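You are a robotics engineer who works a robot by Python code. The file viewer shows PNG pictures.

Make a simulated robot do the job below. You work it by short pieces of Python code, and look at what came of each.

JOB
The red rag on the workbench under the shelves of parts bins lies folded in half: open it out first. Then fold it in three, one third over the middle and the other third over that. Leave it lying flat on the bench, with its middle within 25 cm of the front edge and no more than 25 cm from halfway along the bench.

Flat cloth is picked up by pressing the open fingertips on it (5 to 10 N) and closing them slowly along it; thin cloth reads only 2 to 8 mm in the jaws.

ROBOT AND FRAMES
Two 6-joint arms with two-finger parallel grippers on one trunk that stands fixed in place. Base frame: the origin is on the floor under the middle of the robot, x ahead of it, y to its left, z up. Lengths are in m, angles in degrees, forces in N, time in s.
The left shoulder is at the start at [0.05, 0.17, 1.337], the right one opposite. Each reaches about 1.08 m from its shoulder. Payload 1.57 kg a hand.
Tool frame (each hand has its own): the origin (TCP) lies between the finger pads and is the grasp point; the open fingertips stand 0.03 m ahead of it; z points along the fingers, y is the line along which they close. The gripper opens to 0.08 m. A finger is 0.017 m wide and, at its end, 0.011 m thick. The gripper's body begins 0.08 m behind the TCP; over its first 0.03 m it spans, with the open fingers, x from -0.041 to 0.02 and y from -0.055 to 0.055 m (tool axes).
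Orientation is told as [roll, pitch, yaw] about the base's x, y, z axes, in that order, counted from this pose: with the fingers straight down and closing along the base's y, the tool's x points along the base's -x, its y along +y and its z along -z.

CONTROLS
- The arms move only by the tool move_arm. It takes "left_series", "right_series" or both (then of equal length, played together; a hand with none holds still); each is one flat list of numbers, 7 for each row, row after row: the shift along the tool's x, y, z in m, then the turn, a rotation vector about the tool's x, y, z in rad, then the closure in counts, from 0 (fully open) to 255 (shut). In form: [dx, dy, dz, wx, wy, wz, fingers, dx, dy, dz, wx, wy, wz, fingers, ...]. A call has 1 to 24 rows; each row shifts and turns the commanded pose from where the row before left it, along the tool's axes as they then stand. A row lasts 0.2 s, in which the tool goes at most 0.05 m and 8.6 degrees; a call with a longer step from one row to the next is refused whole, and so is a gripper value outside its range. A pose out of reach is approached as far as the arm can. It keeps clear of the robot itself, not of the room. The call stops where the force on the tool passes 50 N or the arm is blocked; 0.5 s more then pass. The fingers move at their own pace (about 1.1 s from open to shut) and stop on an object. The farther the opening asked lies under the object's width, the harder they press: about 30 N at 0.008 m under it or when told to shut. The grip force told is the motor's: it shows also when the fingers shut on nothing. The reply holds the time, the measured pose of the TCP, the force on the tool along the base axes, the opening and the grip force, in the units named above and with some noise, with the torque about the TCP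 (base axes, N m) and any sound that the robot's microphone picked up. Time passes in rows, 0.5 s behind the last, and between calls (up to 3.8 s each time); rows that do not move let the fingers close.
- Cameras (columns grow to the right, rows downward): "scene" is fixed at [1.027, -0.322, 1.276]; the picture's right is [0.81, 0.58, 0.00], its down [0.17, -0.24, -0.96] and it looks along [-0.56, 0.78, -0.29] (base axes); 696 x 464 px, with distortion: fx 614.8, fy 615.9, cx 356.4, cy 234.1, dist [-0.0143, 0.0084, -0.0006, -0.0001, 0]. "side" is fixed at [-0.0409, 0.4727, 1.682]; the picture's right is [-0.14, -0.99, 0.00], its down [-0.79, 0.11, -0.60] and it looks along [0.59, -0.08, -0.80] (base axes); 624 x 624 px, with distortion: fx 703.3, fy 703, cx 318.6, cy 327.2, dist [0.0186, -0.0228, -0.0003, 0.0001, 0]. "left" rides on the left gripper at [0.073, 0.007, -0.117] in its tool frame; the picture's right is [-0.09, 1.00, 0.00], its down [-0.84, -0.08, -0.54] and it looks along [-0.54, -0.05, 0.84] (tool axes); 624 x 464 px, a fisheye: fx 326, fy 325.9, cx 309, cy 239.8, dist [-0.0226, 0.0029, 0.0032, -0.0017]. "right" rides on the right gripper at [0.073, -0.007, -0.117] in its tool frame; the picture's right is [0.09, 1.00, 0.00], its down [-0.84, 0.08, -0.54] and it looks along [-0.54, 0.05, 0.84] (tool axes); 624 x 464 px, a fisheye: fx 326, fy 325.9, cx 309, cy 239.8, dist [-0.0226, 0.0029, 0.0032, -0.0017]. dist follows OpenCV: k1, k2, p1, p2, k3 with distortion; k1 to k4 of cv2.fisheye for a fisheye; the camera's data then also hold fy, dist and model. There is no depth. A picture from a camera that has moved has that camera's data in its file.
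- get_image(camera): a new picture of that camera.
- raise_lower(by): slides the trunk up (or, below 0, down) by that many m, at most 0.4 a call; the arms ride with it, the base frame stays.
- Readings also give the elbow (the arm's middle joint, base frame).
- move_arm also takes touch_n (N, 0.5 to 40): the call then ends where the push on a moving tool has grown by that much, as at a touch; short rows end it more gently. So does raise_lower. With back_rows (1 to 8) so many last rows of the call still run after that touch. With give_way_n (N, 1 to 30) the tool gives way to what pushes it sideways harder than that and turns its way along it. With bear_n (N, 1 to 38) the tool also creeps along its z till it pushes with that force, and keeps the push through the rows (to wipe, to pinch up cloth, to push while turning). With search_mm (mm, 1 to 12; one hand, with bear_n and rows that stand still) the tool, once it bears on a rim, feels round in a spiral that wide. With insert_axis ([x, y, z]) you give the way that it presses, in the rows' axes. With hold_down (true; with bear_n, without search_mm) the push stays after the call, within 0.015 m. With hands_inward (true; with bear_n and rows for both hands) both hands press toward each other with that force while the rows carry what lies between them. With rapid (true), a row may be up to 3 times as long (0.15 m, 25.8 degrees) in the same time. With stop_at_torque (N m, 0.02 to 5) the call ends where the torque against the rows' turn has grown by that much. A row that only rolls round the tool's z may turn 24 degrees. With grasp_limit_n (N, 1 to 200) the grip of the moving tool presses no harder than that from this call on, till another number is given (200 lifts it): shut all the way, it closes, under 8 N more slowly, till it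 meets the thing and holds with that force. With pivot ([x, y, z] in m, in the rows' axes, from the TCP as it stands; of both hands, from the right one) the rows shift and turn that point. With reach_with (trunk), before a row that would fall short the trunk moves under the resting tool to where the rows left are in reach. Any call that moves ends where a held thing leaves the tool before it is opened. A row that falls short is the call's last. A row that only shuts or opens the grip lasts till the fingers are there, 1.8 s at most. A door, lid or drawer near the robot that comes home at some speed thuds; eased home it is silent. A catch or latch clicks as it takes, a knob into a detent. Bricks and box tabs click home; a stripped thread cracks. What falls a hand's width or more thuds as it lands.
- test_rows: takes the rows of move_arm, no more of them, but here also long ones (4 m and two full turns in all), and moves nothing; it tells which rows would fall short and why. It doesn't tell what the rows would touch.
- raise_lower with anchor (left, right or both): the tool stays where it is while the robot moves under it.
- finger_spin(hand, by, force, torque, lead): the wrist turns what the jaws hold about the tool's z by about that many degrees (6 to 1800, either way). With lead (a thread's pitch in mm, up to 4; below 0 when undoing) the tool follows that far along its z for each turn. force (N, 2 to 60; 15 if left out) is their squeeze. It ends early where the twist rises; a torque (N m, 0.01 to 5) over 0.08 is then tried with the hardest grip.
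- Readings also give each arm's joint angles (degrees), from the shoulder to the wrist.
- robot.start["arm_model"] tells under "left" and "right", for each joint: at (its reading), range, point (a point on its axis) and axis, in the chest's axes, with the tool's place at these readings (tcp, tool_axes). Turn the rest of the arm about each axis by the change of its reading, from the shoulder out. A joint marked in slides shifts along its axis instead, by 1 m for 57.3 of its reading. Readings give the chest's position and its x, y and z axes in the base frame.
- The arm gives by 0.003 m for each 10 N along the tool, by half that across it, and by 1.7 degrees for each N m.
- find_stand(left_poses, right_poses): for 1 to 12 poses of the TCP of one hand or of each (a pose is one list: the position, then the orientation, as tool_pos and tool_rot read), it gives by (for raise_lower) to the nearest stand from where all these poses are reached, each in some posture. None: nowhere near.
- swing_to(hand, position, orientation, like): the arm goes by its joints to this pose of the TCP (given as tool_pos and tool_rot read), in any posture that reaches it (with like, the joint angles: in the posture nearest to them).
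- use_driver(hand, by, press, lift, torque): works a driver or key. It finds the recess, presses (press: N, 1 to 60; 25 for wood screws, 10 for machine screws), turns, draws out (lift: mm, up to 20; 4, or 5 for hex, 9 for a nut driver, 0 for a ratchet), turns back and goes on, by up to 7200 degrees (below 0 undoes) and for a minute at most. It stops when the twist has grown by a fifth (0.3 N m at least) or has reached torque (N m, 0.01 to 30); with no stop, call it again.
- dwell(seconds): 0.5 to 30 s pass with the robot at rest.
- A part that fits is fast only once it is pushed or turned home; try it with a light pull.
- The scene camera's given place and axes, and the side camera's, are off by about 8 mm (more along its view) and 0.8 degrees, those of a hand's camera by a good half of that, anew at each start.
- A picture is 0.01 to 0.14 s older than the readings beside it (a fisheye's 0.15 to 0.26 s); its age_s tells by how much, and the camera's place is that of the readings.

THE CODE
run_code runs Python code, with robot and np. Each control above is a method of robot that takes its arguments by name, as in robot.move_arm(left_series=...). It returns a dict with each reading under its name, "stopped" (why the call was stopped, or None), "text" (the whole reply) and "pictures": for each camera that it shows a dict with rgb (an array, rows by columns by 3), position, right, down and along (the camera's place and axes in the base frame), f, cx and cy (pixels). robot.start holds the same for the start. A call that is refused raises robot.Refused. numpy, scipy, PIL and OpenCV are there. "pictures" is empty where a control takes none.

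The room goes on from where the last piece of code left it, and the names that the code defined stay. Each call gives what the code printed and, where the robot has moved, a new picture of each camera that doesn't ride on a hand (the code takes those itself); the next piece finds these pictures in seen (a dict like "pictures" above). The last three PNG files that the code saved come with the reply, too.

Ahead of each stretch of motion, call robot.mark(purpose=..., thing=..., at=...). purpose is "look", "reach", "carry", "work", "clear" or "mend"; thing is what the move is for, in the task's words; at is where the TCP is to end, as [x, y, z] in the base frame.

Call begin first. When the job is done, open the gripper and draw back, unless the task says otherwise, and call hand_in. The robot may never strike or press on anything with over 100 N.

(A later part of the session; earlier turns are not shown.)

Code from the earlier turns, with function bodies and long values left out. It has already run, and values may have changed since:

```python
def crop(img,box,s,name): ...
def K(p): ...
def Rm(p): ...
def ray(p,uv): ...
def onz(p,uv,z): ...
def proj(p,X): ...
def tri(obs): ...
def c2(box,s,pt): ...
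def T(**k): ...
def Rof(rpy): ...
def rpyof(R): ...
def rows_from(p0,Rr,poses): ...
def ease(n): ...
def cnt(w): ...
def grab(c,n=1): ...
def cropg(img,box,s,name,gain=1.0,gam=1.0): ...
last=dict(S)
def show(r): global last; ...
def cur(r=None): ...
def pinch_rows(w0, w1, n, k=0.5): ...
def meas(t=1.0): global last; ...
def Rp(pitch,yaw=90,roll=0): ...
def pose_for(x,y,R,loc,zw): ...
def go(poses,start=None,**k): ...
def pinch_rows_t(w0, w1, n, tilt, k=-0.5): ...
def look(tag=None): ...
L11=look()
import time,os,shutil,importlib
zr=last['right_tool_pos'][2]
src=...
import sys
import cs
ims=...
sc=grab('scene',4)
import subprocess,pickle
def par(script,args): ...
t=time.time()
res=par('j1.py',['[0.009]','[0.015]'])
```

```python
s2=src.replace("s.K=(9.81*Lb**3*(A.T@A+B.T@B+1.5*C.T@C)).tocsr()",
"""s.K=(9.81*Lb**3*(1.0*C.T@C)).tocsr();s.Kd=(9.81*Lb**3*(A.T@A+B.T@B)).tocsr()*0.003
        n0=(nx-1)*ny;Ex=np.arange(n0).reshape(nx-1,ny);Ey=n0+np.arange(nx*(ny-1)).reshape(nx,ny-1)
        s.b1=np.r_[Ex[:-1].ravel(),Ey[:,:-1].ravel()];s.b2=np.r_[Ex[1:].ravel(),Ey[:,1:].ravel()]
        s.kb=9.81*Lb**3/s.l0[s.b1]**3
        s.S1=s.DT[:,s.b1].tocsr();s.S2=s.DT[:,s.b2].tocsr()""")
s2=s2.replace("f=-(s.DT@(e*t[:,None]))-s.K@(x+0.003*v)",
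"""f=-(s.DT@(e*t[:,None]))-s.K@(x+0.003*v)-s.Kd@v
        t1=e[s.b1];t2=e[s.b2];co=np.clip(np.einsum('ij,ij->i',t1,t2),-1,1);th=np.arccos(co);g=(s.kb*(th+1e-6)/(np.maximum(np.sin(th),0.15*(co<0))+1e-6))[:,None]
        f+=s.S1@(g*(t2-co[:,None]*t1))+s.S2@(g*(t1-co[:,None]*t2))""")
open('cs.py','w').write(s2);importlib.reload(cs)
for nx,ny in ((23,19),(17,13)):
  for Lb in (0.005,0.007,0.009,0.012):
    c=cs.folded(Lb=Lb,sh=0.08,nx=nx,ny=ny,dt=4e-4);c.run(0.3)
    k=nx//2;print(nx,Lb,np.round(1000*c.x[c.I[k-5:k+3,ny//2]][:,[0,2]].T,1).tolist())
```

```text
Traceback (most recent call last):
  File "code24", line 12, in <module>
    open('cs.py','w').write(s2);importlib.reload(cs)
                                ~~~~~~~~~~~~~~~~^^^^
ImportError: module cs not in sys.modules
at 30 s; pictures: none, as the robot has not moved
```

```python
import types
def loadcs():
    m=types.ModuleType('cs');exec(open('cs.py').read(),m.__dict__);return m
cs=loadcs()
for nx,ny in ((23,19),(17,13)):
  for Lb in (0.005,0.007,0.009,0.012):
    c=cs.folded(Lb=Lb,sh=0.08,nx=nx,ny=ny,dt=4e-4);c.run(0.3)
    k=nx//2;print(nx,Lb,np.round(1000*c.x[c.I[k-5:k+3,ny//2]][:,[0,2]].T,1).tolist())
```

```text
23 0.005 [[66.9, 78.0, 89.1, 100.3, 111.4, 122.3, 111.1, 100.0], [2.5, 2.5, 2.5, 2.5, 2.5, 0.0, 0.0, 0.0]]
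23 0.007 [[66.9, 78.0, 89.1, 100.3, 111.4, 122.3, 111.1, 100.0], [2.5, 2.5, 2.5, 2.5, 2.5, 0.0, 0.0, 0.0]]
23 0.009 [[67.1, 78.2, 89.4, 100.5, 111.6, 122.3, 111.1, 100.0], [2.5, 2.5, 2.5, 2.5, 3.3, 0.0, 0.0, 0.0]]
23 0.012 [[67.4, 78.5, 89.7, 100.7, 111.5, 121.9, 111.2, 100.1], [2.5, 2.5, 2.6, 4.2, 6.9, 3.0, 0.0, 0.0]]
17 0.005 [[46.0, 61.3, 76.6, 92.0, 107.3, 122.4, 107.1, 91.8], [2.5, 2.5, 2.5, 2.5, 2.5, 0.0, 0.0, 0.0]]
17 0.007 [[46.0, 61.3, 76.6, 91.9, 107.2, 122.3, 107.0, 91.7], [2.5, 2.5, 2.5, 2.5, 2.5, 0.0, 0.0, 0.0]]
17 0.009 [[46.0, 61.3, 76.6, 91.9, 107.2, 122.3, 107.0, 91.7], [2.5, 2.5, 2.5, 2.5, 2.5, 0.0, 0.0, 0.0]]
17 0.012 [[46.3, 61.6, 76.9, 92.2, 107.5, 122.3, 107.0, 91.7], [2.5, 2.5, 2.5, 2.5, 3.9, -0.0, 0.0, 0.0]]
at 30 s; pictures: none, as the robot has not moved
```

```python
res=par('j1.py',['[0.011]','[0.015]'])
cs.sheet(res[0],3,'a.png');cs.sheet(res[1],3,'b.png')
```

```text
at 30 s; pictures: a.png, b.png
```

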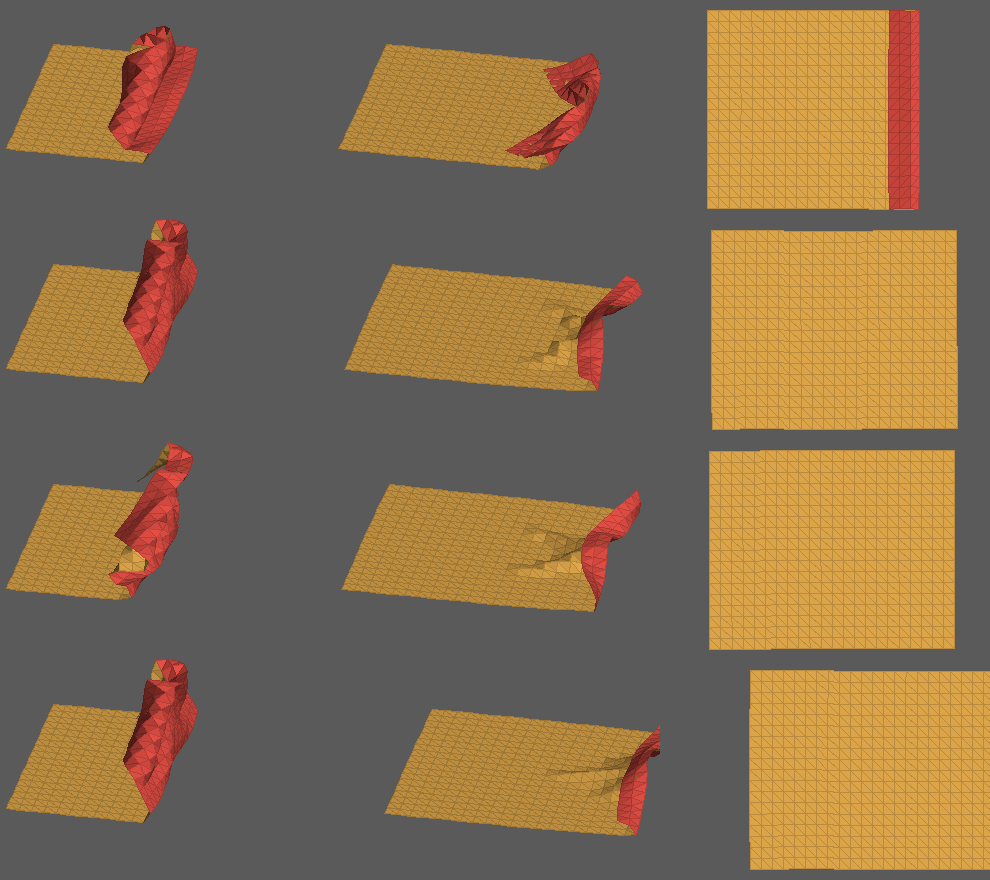

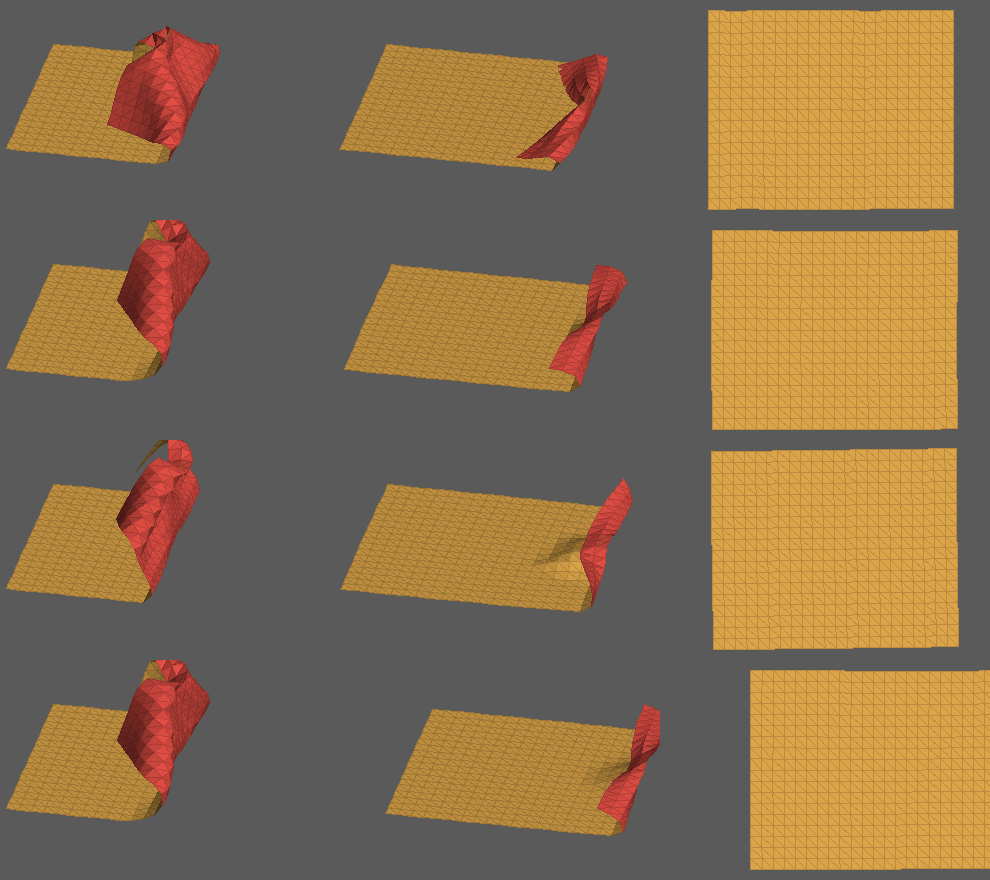

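```python
open('cq.py','w').write(src)
open('j2.py','w').write(r'''
import sys,copy,pickle,numpy as np,cs,cq
out=[]
for mod,Lb in eval(sys.argv[1]):
    c0=mod.folded(Lb=Lb,sh=0.08,nx=23,ny=19,dt=4e-4);jj,xc=cs.pleat(c0,4,0.6);c0.run(0.2)
    F=c0.Lx/2;L=F-xc
    for name,keys in [
      ('low',[[xc,.004,0],[xc+.02,.012,14],[xc+.05,.025,24],[xc+.09,.031,27],[xc+.13,.031,27],[xc+.165,.031,27],[xc+.165,.012,27]]),
      ('high',[[xc,.004,0],[xc+.02,.012,14],[xc+.05,.031,27],[xc+.05,.07,27],[xc+.08,.07,27],[xc+.125,.07,27],[xc+.125,.035,27],[xc+.165,.035,27],[xc+.165,.012,27]]),
      ('higher',[[xc,.004,0],[xc+.03,.015,17],[xc+.07,.031,27],[xc+.07,.07,27],[xc+.07,.11,27],[xc+.11,.11,27],[xc+.11,.06,27],[xc+.15,.06,27],[xc+.15,.03,27],[xc+.175,.03,27],[xc+.175,.012,27]])]:
        c=copy.deepcopy(c0);h=(np.array([xc,0,0.004]),cs.HR(0),0.008);c.grasp(h,jj)
        keys=[[a,0,b,t,0.008] for a,b,t in keys]
        c.run(0.22*len(keys),cs.path(keys));k=keys[-1]
        x2=c.x.copy();c.held=None
        k2=[k[0]+0.012,0,k[2]+0.003,k[3],0.035];c.run(0.4,cs.path([k,k2]));x3=c.x.copy()
        c.run(0.5,cs.path([k2,[k2[0]+0.07,0,k2[2],k[3],0.035]]));c.run(0.3)
        out+=[cs.draw(c,x2,'obl',size=(330,220)),cs.draw(c,x3,'obl',size=(330,220)),cs.draw(c,None,'top',size=(330,220),sc=900,cen=(0.14,0,0))]
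pickle.dump(out,open(sys.argv[2],'wb'))
''')
res=par('j2.py',['[(cs,0.0095),(cs,0.013)]','[(cq,0.012),(cq,0.018)]'])
cs.sheet(res[0],3,'a.png');cs.sheet(res[1],3,'b.png')
```

```text
at 30 s; pictures: a.png, b.png
```

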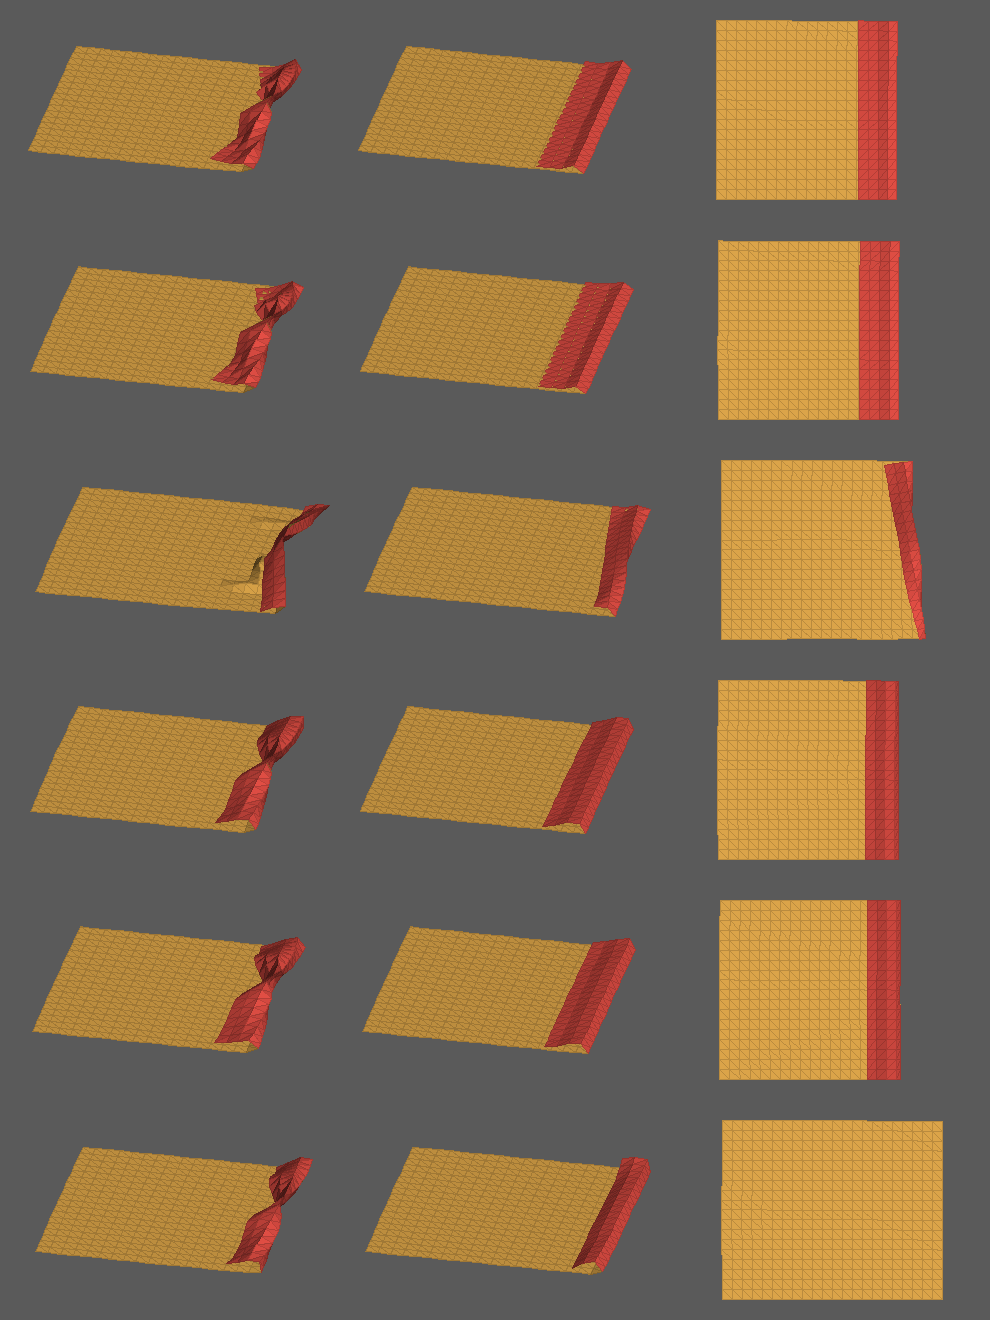

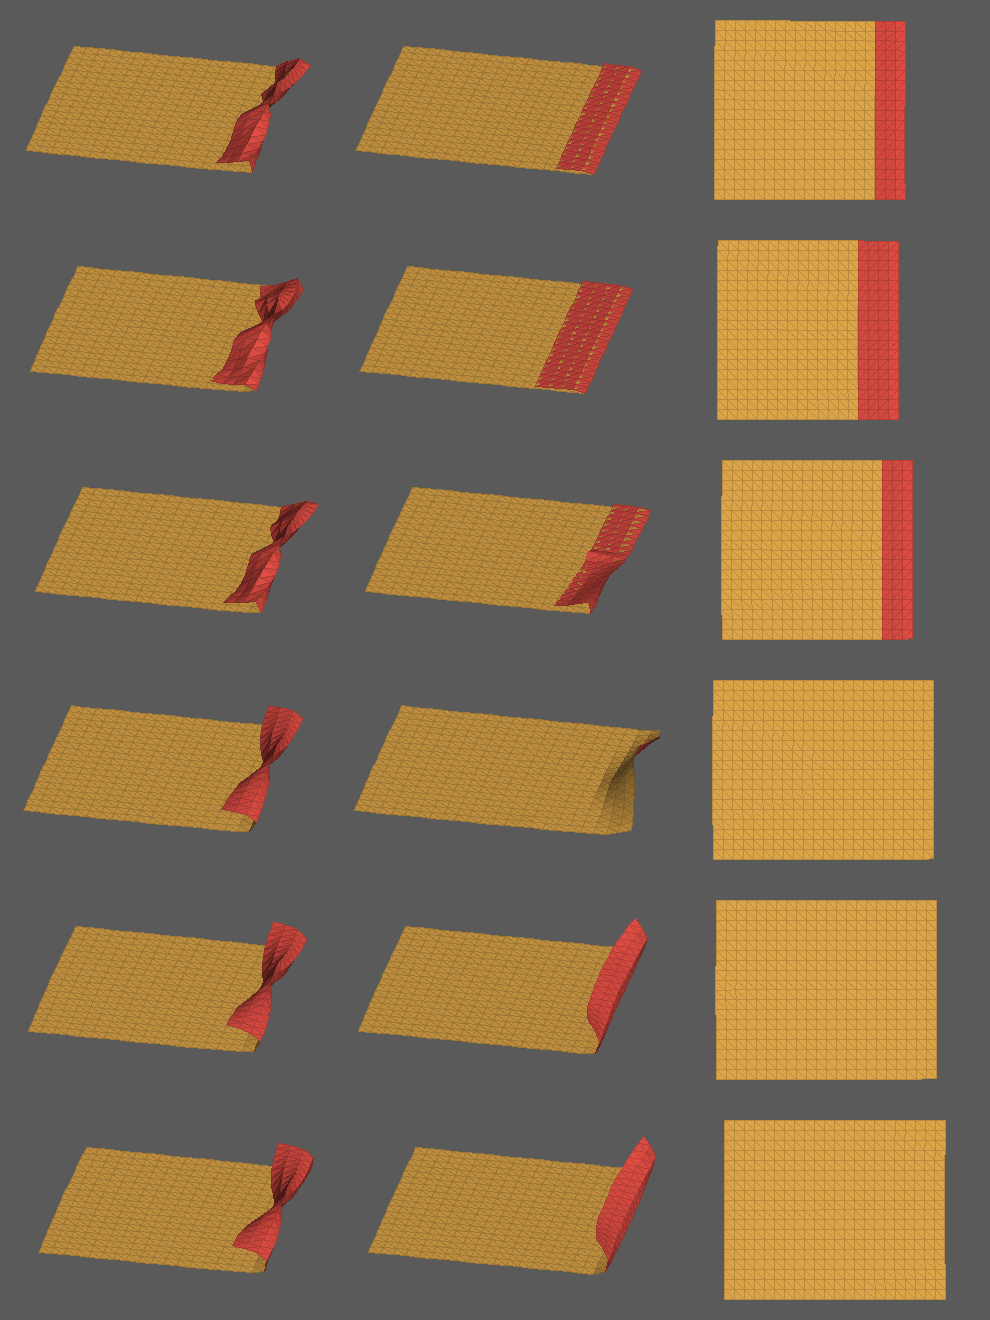

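```python
open('j3.py','w').write(r'''
import sys,copy,pickle,numpy as np,cs,cq
out=[]
for mod,Lb in eval(sys.argv[1]):
    c0=mod.folded(Lb=Lb,sh=0.08,nx=23,ny=19,dt=4e-4);jj,xc=cs.pleat(c0,4,0.6);c0.run(0.2)
    F=c0.Lx/2;L=F-xc
    up=[[0,.004,0],[.03,.015,17],[.07,.031,27],[.07,.07,27],[.07,.11,27]]
    for name,keys in [
      ('air11',up+[[.11,.11,27],[.11,.06,27],[.15,.06,27]]),
      ('air14',up+[[.07,.14,27],[.12,.14,27],[.12,.09,27],[.15,.09,27],[.15,.06,27],[.17,.06,27]]),
      ('lay14',up+[[.07,.14,27],[.12,.14,27],[.12,.09,27],[.15,.09,27],[.15,.06,27],[.18,.06,27],[.18,.03,27],[.195,.03,27]]),
      ('drag',up[:4]+[[.12,.07,27],[.17,.07,27],[.21,.07,27],[.21,.04,27],[.23,.04,27]])]:
        c=copy.deepcopy(c0);h=(np.array([xc,0,0.004]),cs.HR(0),0.008);c.grasp(h,jj)
        keys=[[xc+a,0,b,t,0.008] for a,b,t in keys]
        c.run(0.22*len(keys),cs.path(keys));k=keys[-1];c.run(0.2,cs.path([k,k]))
        x2=c.x.copy();c.held=None
        k2=[k[0]+0.012,0,k[2]+0.003,k[3],0.035];c.run(0.4,cs.path([k,k2]))
        c.run(0.3,cs.path([k2,[k2[0]+0.04,0,k2[2]+0.02,k[3],0.035]]));c.run(0.4)
        out+=[cs.draw(c,x2,'obl',size=(300,200),sc=1000,cen=(0.15,0,0)),cs.draw(c,None,'top',size=(300,200),sc=800,cen=(0.16,0,0))]
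pickle.dump(out,open(sys.argv[2],'wb'))
''')
res=par('j3.py',['[(cs,0.0095),(cs,0.011)]','[(cs,0.013),(cq,0.015)]'])
cs.sheet(res[0],4,'a.png');cs.sheet(res[1],4,'b.png')
```

```text
at 30 s; pictures: a.png, b.png
```

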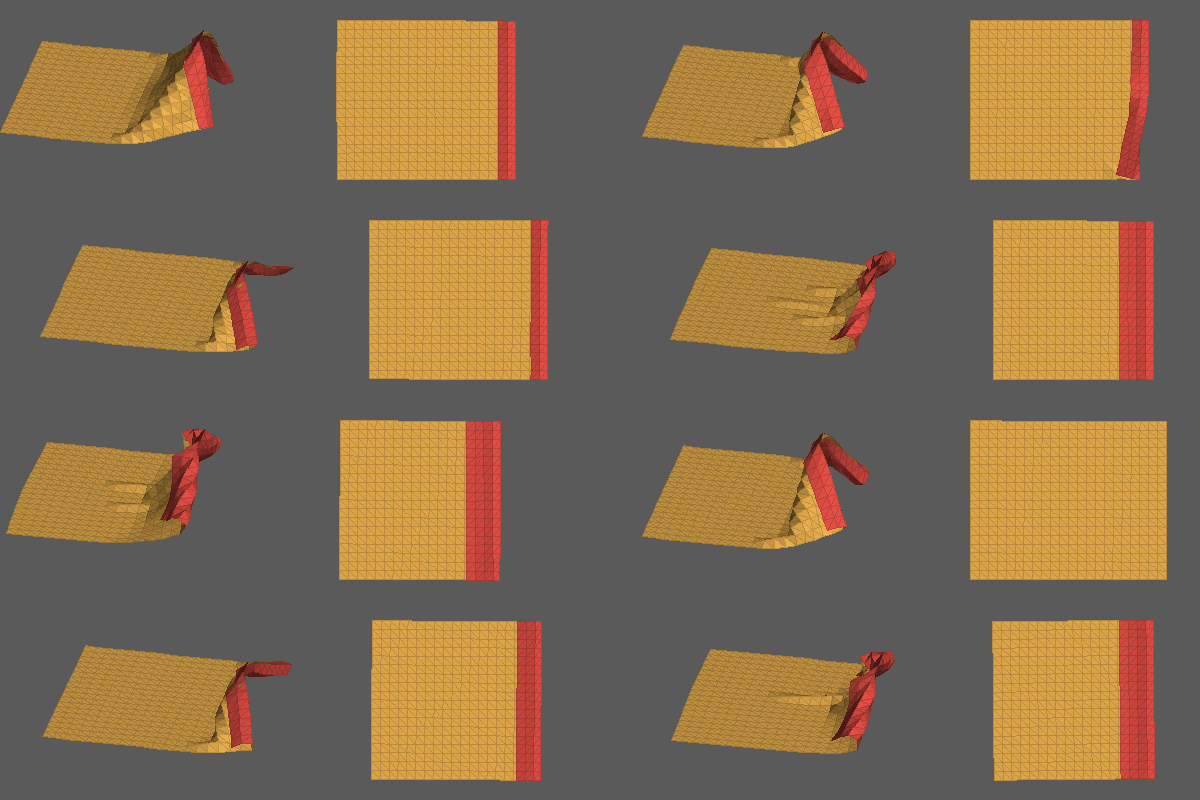

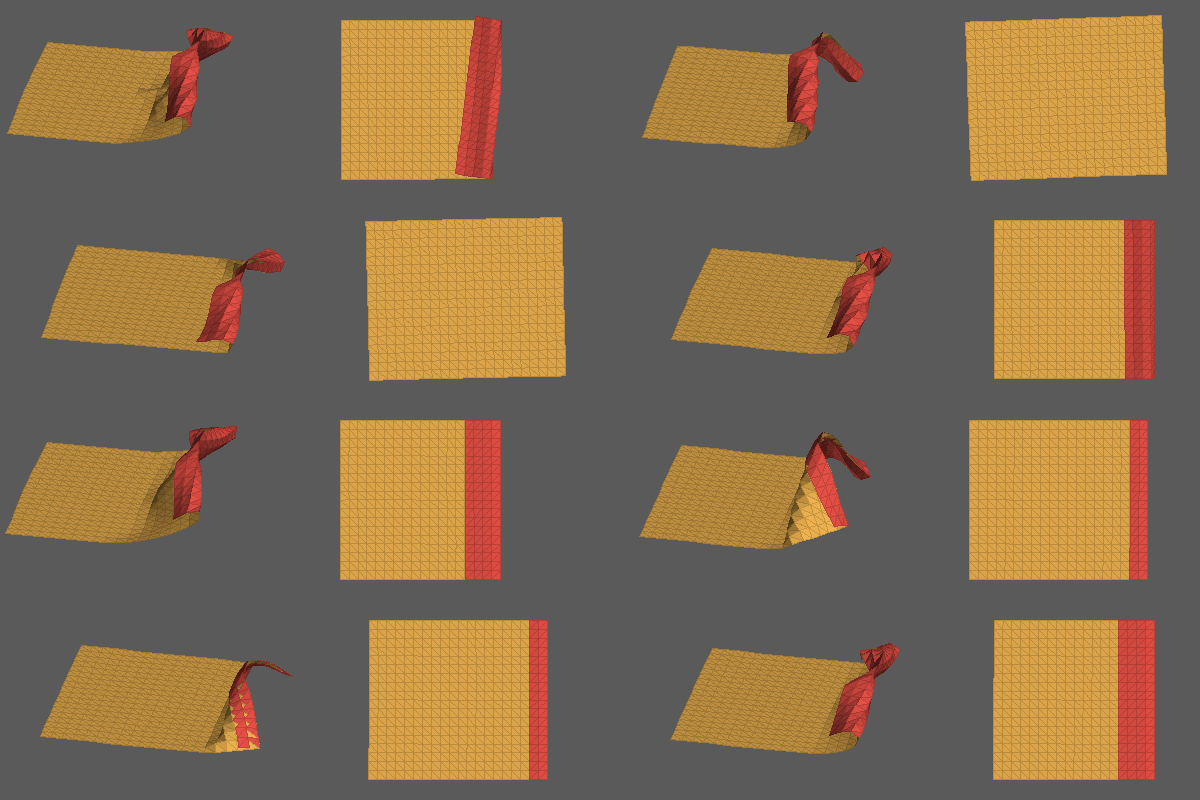

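```python
open('j4.py','w').write(r'''
import sys,copy,pickle,numpy as np,cs,cq
out=[]
for mod,Lb in eval(sys.argv[1]):
    c0=mod.folded(Lb=Lb,sh=0.12,nx=23,ny=19,dt=4e-4);jj,xc=cs.pleat(c0,4,0.6);c0.run(0.2)
    F=c0.Lx/2;L=F-xc
    for name,keys,zs in [
      ('low',[[0,.004,0],[.025,.014,17],[.06,.029,26],[.09,.029,26],[.12,.020,21],[.145,.008,10],[.16,.006,0]],0.0035),
      ('low2',[[0,.004,0],[.025,.014,17],[.06,.029,26],[.09,.029,26],[.12,.020,21],[.145,.008,10],[.16,.006,0]],0.007),
      ('high',[[0,.004,0],[.03,.015,17],[.07,.031,27],[.07,.07,27],[.07,.11,27],[.11,.11,27],[.11,.06,27],[.15,.06,27],[.15,.031,27],[.17,.015,17],[.18,.006,0]],0.0035)]:
        c=copy.deepcopy(c0);h=(np.array([xc,0,0.004]),cs.HR(0),0.008);c.grasp(h,jj)
        keys=[[xc+a,0,b,t,0.008] for a,b,t in keys]
        c.run(0.22*len(keys),cs.path(keys));k=keys[-1]
        x2=c.x.copy();c.held=None
        k2=[k[0]+0.021,0,zs+0.002,-4,0.05];c.run(0.4,cs.path([k,k2]));x3=c.x.copy()
        k3=[k2[0]+0.035]+k2[1:];c.run(0.45,cs.path([k2,k3]));x4=c.x.copy()
        k4=[k3[0]+0.035]+k2[1:];c.run(0.45,cs.path([k3,k4]));c.run(0.4)
        kw=dict(size=(300,200),sc=1000,cen=(0.15,0,0))
        out+=[cs.draw(c,x2,'obl',**kw),cs.draw(c,x3,'obl',**kw),cs.draw(c,x4,'obl',**kw),cs.draw(c,None,'top',size=(300,200),sc=800,cen=(0.16,0,0))]
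pickle.dump(out,open(sys.argv[2],'wb'))
''')
res=par('j4.py',['[(cs,0.0095),(cs,0.011)]','[(cs,0.013),(cq,0.015)]'])
cs.sheet(res[0],4,'a.png');cs.sheet(res[1],4,'b.png')
```

```text
at 30 s; pictures: a.png, b.png
```

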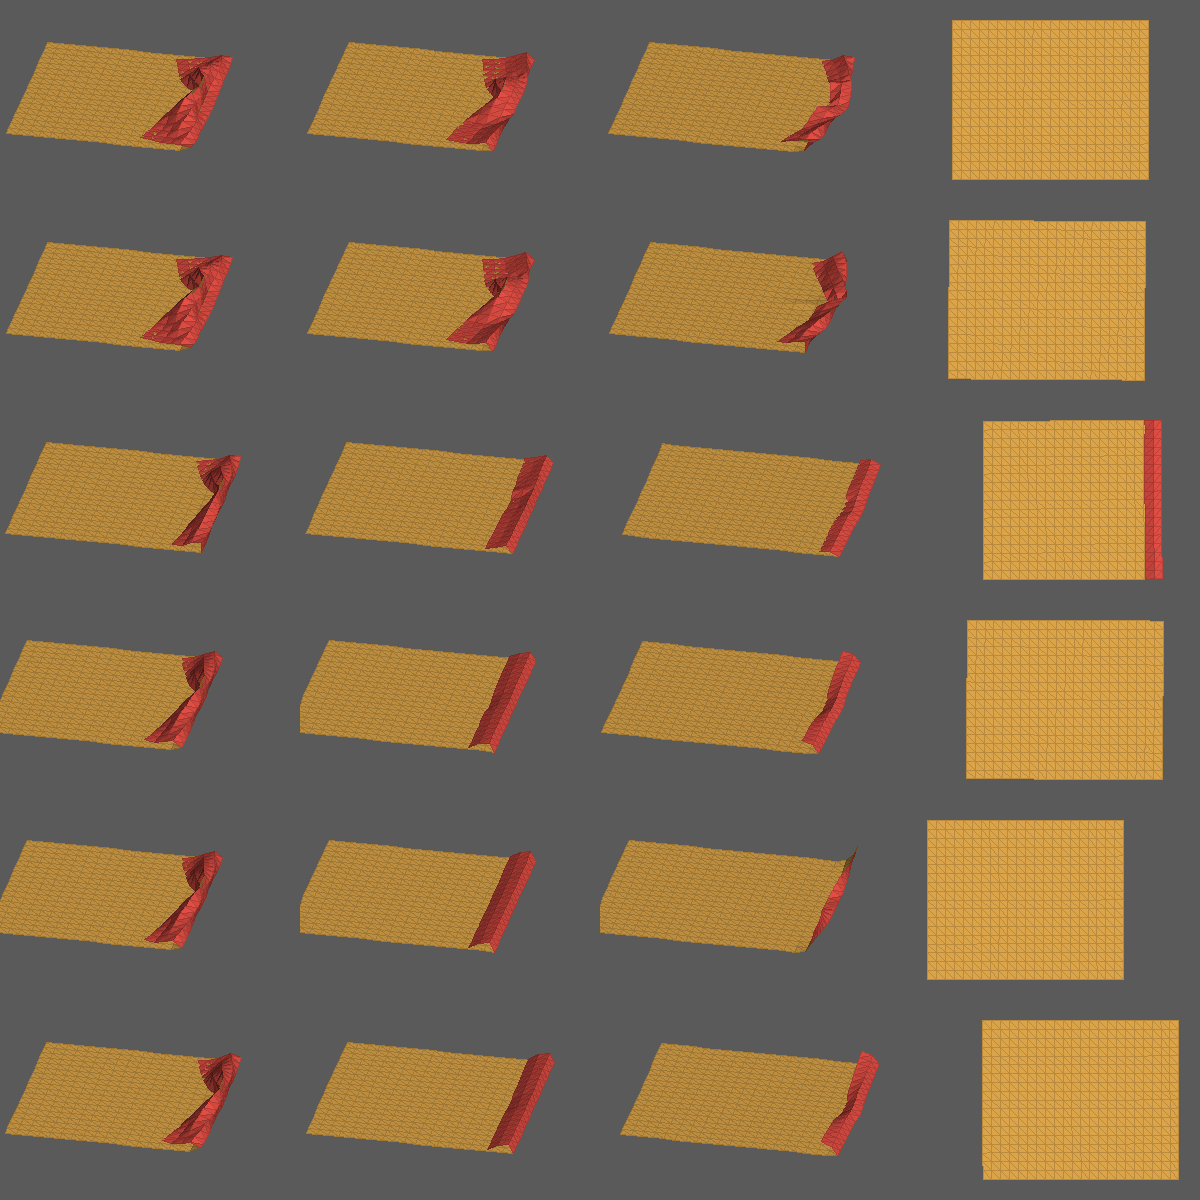

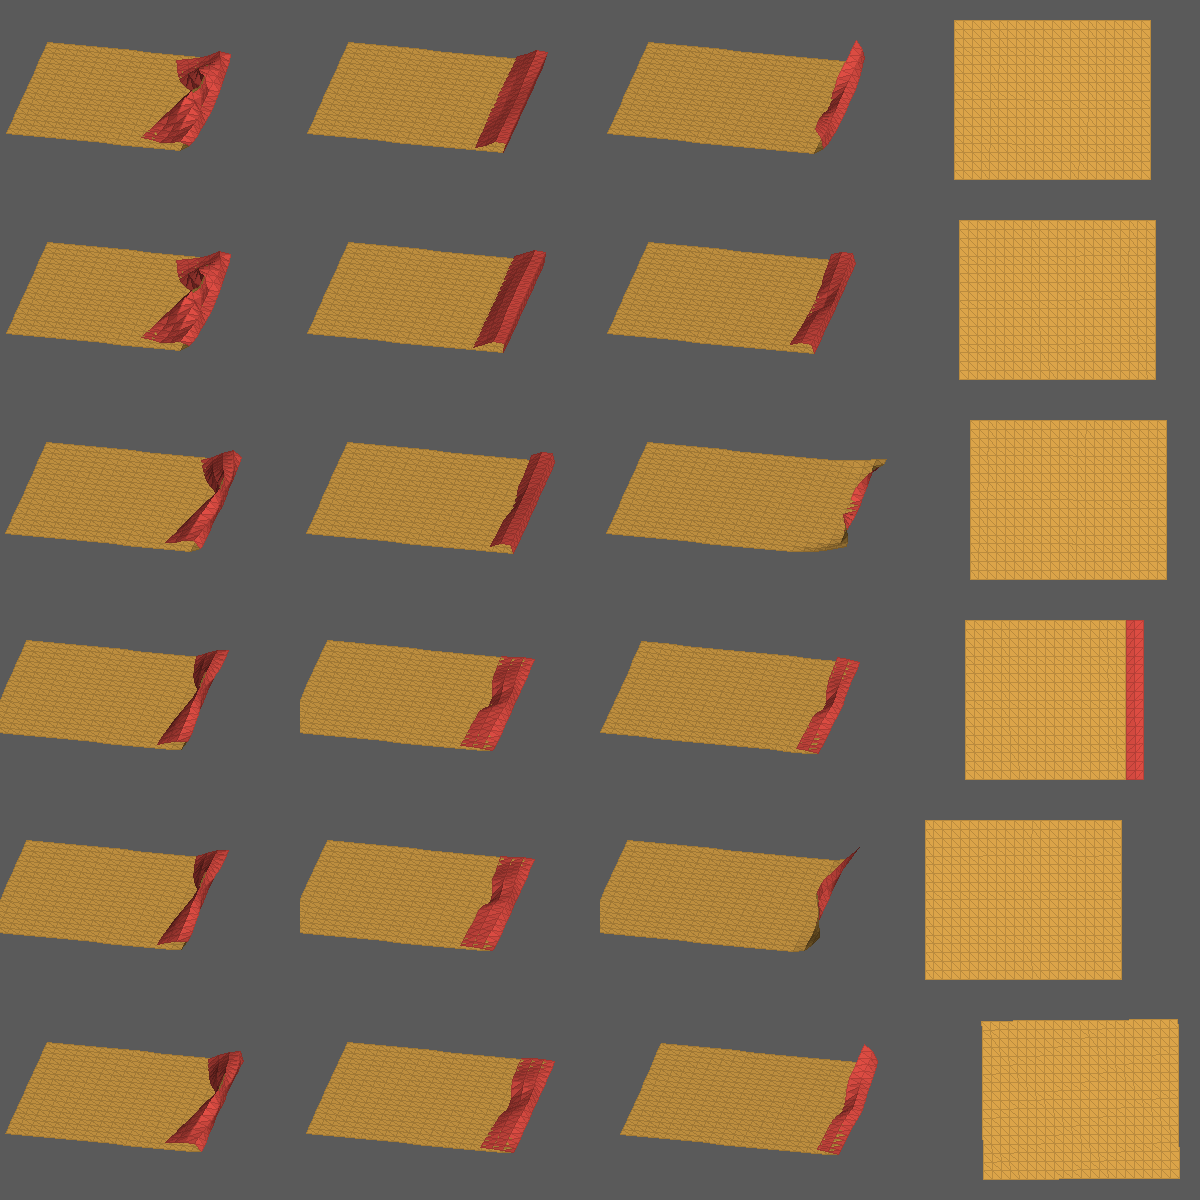

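```python
from scipy.interpolate import PchipInterpolator as PC
robot.mark(purpose='work',thing='open out the red rag',at=[0.652,0.489,0.949])
r=show(robot.raise_lower(by=0.016))
p0,Rs=cur();zw=p0[2]-0.22*Rs[2,2]
tip=p0+0.03*Rs[:,2];print(tip,zw)
n=22
ts=np.arange(1,n+1)/n
fx=PC([0,0.2,0.4,0.6,0.8,1],[0,0.016,0.05,0.095,0.138,0.163]);ft=PC([0,0.2,0.42,0.6,0.8,1],[3.5,17,25,24,14,0])
poses=[]
for t in ts:
    R=Rp(float(ft(t)));poses.append((pose_for(tip[0]+float(fx(t)),0.489,R,[0,0,0.03],zw),R,255))
rows=rows_from(p0,Rs,poses)
rr=robot.test_rows(left_series=rows);print(rr['text'])
if 'every row is in reach' in rr['text']:
    r=go(poses,(p0,Rs))
def look2():
    L=grab('left',2)
    cropg(L['rgb'],(0,0,624,464),2,'a.png',1.1)
    sd=grab('side',2);cropg(sd['rgb'],(150,220,370,440),5,'b.png',1.1)
    sc=grab('scene',2);cropg(sc['rgb'],(310,210,540,350),5,'c.png',1.3)
    return L,sd,sc
L12,sd,sc=look2()
```

```text
t 31.4 stop None pos [0.4916, 0.4885, 0.949] rot [3.5, 0.2, 90.0] F [-0.5, 0.3, -0.9] Tq [0.03, 0.0, -0.02] w 0.0066 gf 19.2
[0.4898 0.4884 0.9191] 1.1685883178374827
every row is in reach
t 36.3 stop None pos [0.6525, 0.4895, 0.9484] rot [0.0, -0.1, 89.8] F [-0.7, -0.2, 0.6] Tq [0.0, 0.01, 0.0] w 0.0066 gf 19.2
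    ["left joints allow a turn about the tool's z of: [230.0, -110.0]"]
at 36 s; pictures: scene, side, a.png, b.png, c.png
```

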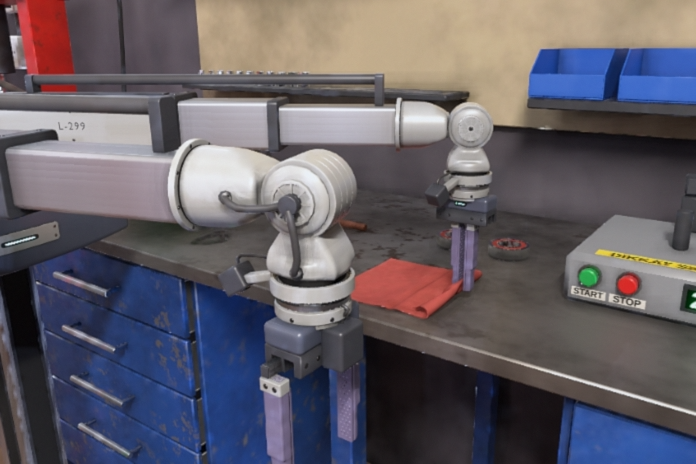

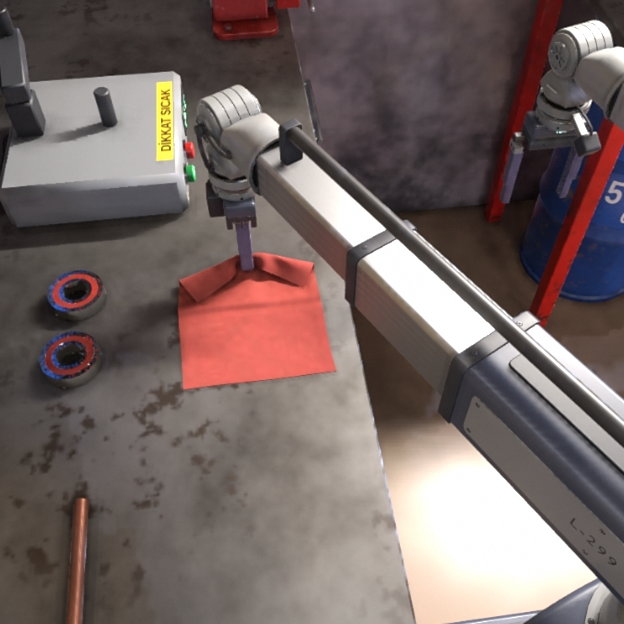

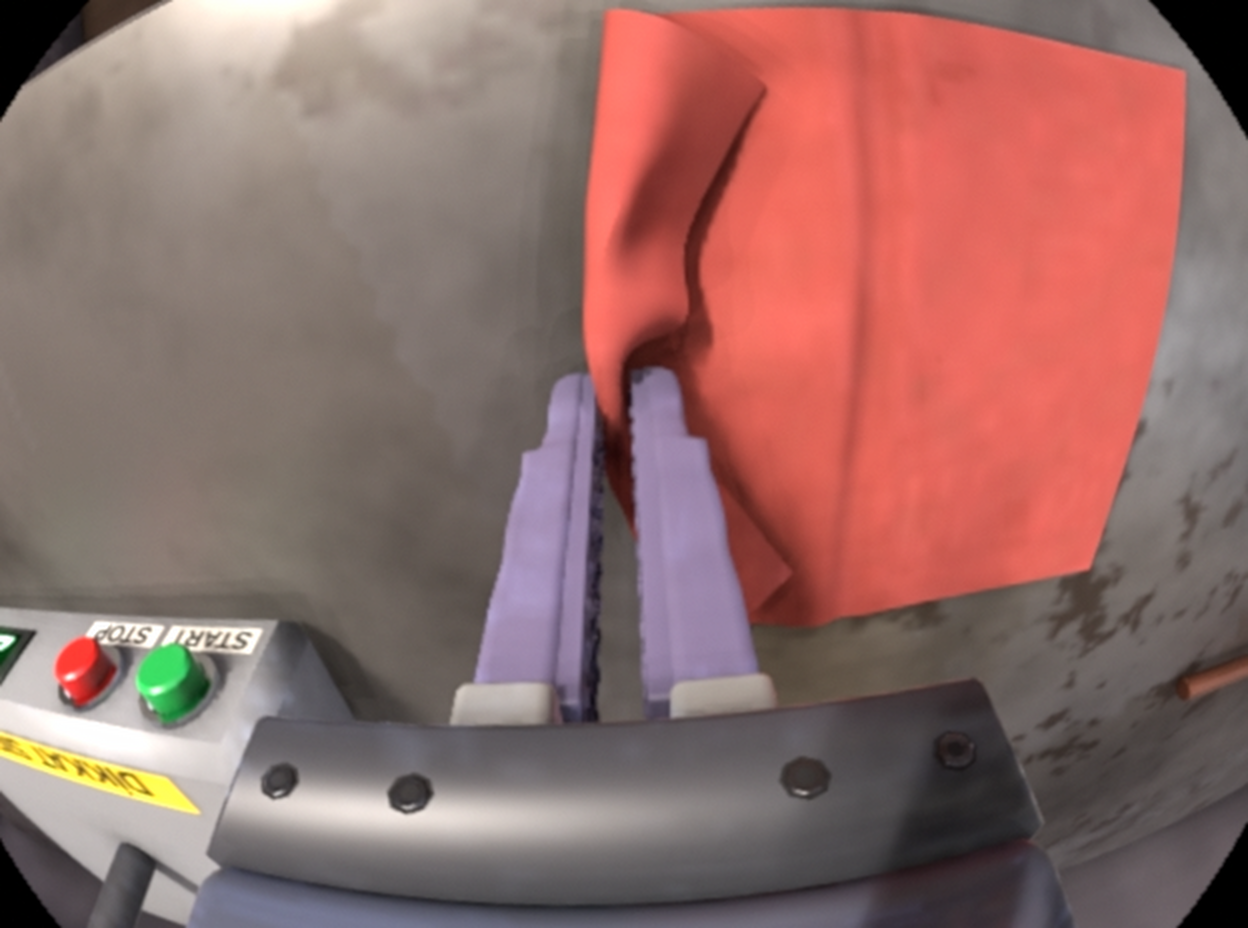

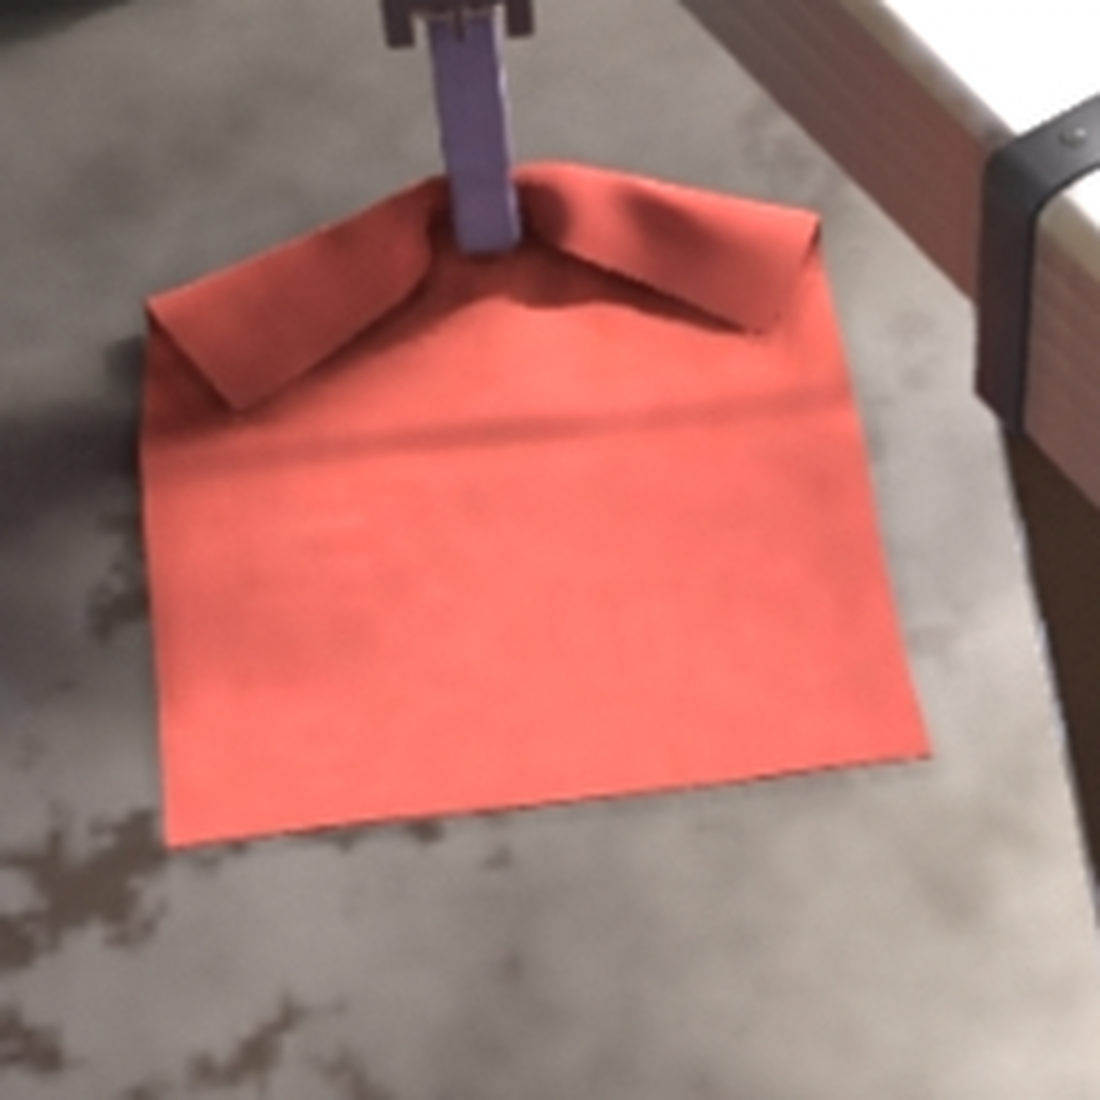

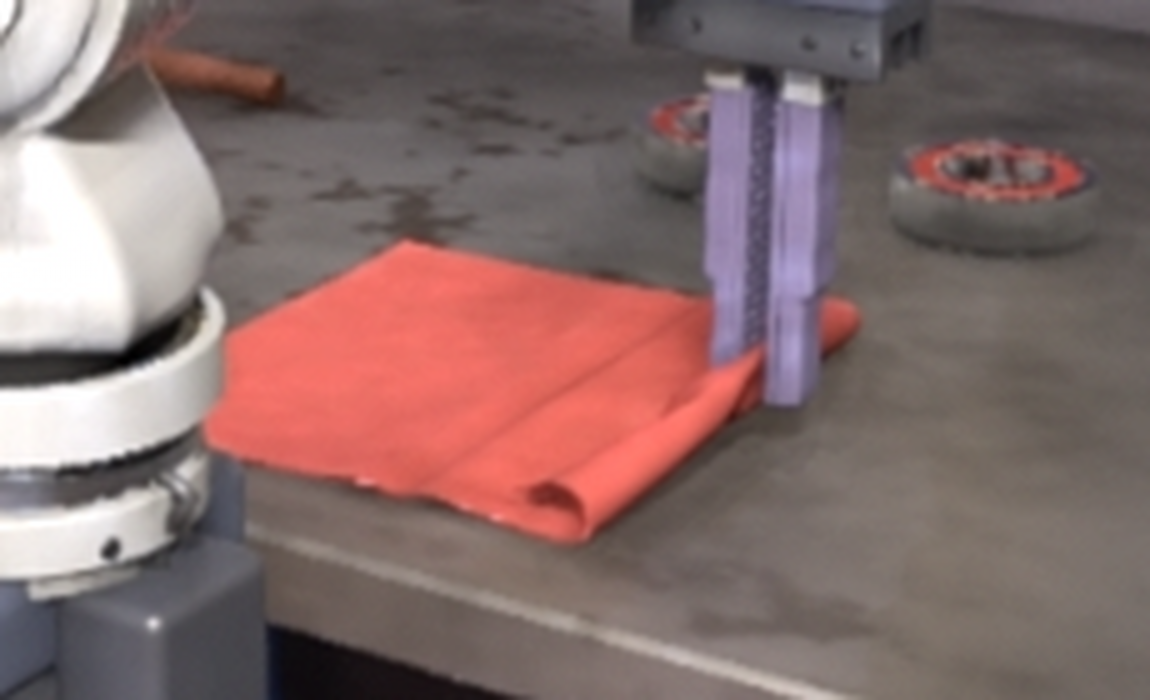

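```python
robot.mark(purpose='clear',thing='red rag',at=[0.69,0.489,0.939])
r=show(robot.raise_lower(by=-0.0095))
p0,Rs=cur();zw=p0[2]-0.22*Rs[2,2]
xo=(p0+Rs@np.array([0,0.0035,0.03]))[0]
poses=[]
for s in ease(6):
    w=0.007+(0.05-0.007)*s;R=Rp(-3*s)
    poses.append((pose_for(xo+0.012*s,0.489,R,[0,w/2,0.03],zw),R,cnt(w)))
r=go(poses,(p0,Rs))
L13,sd,sc=look2()
```

```text
t 37.1 stop None pos [0.6517, 0.489, 0.9383] rot [0.0, -0.1, 89.8] F [-0.8, 0.3, 0.4] Tq [0.0, -0.03, 0.0] w 0.0066 gf 19.4
t 38.9 stop None pos [0.6859, 0.4889, 0.9398] rot [-3.0, 0.4, 90.2] F [0.5, 0.2, -0.3] Tq [0.04, -0.04, 0.0] w 0.05 gf 0.0
    ["left joints allow a turn about the tool's z of: [230.0, -110.0]"]
at 39 s; pictures: scene, side, a.png, b.png, c.png
```

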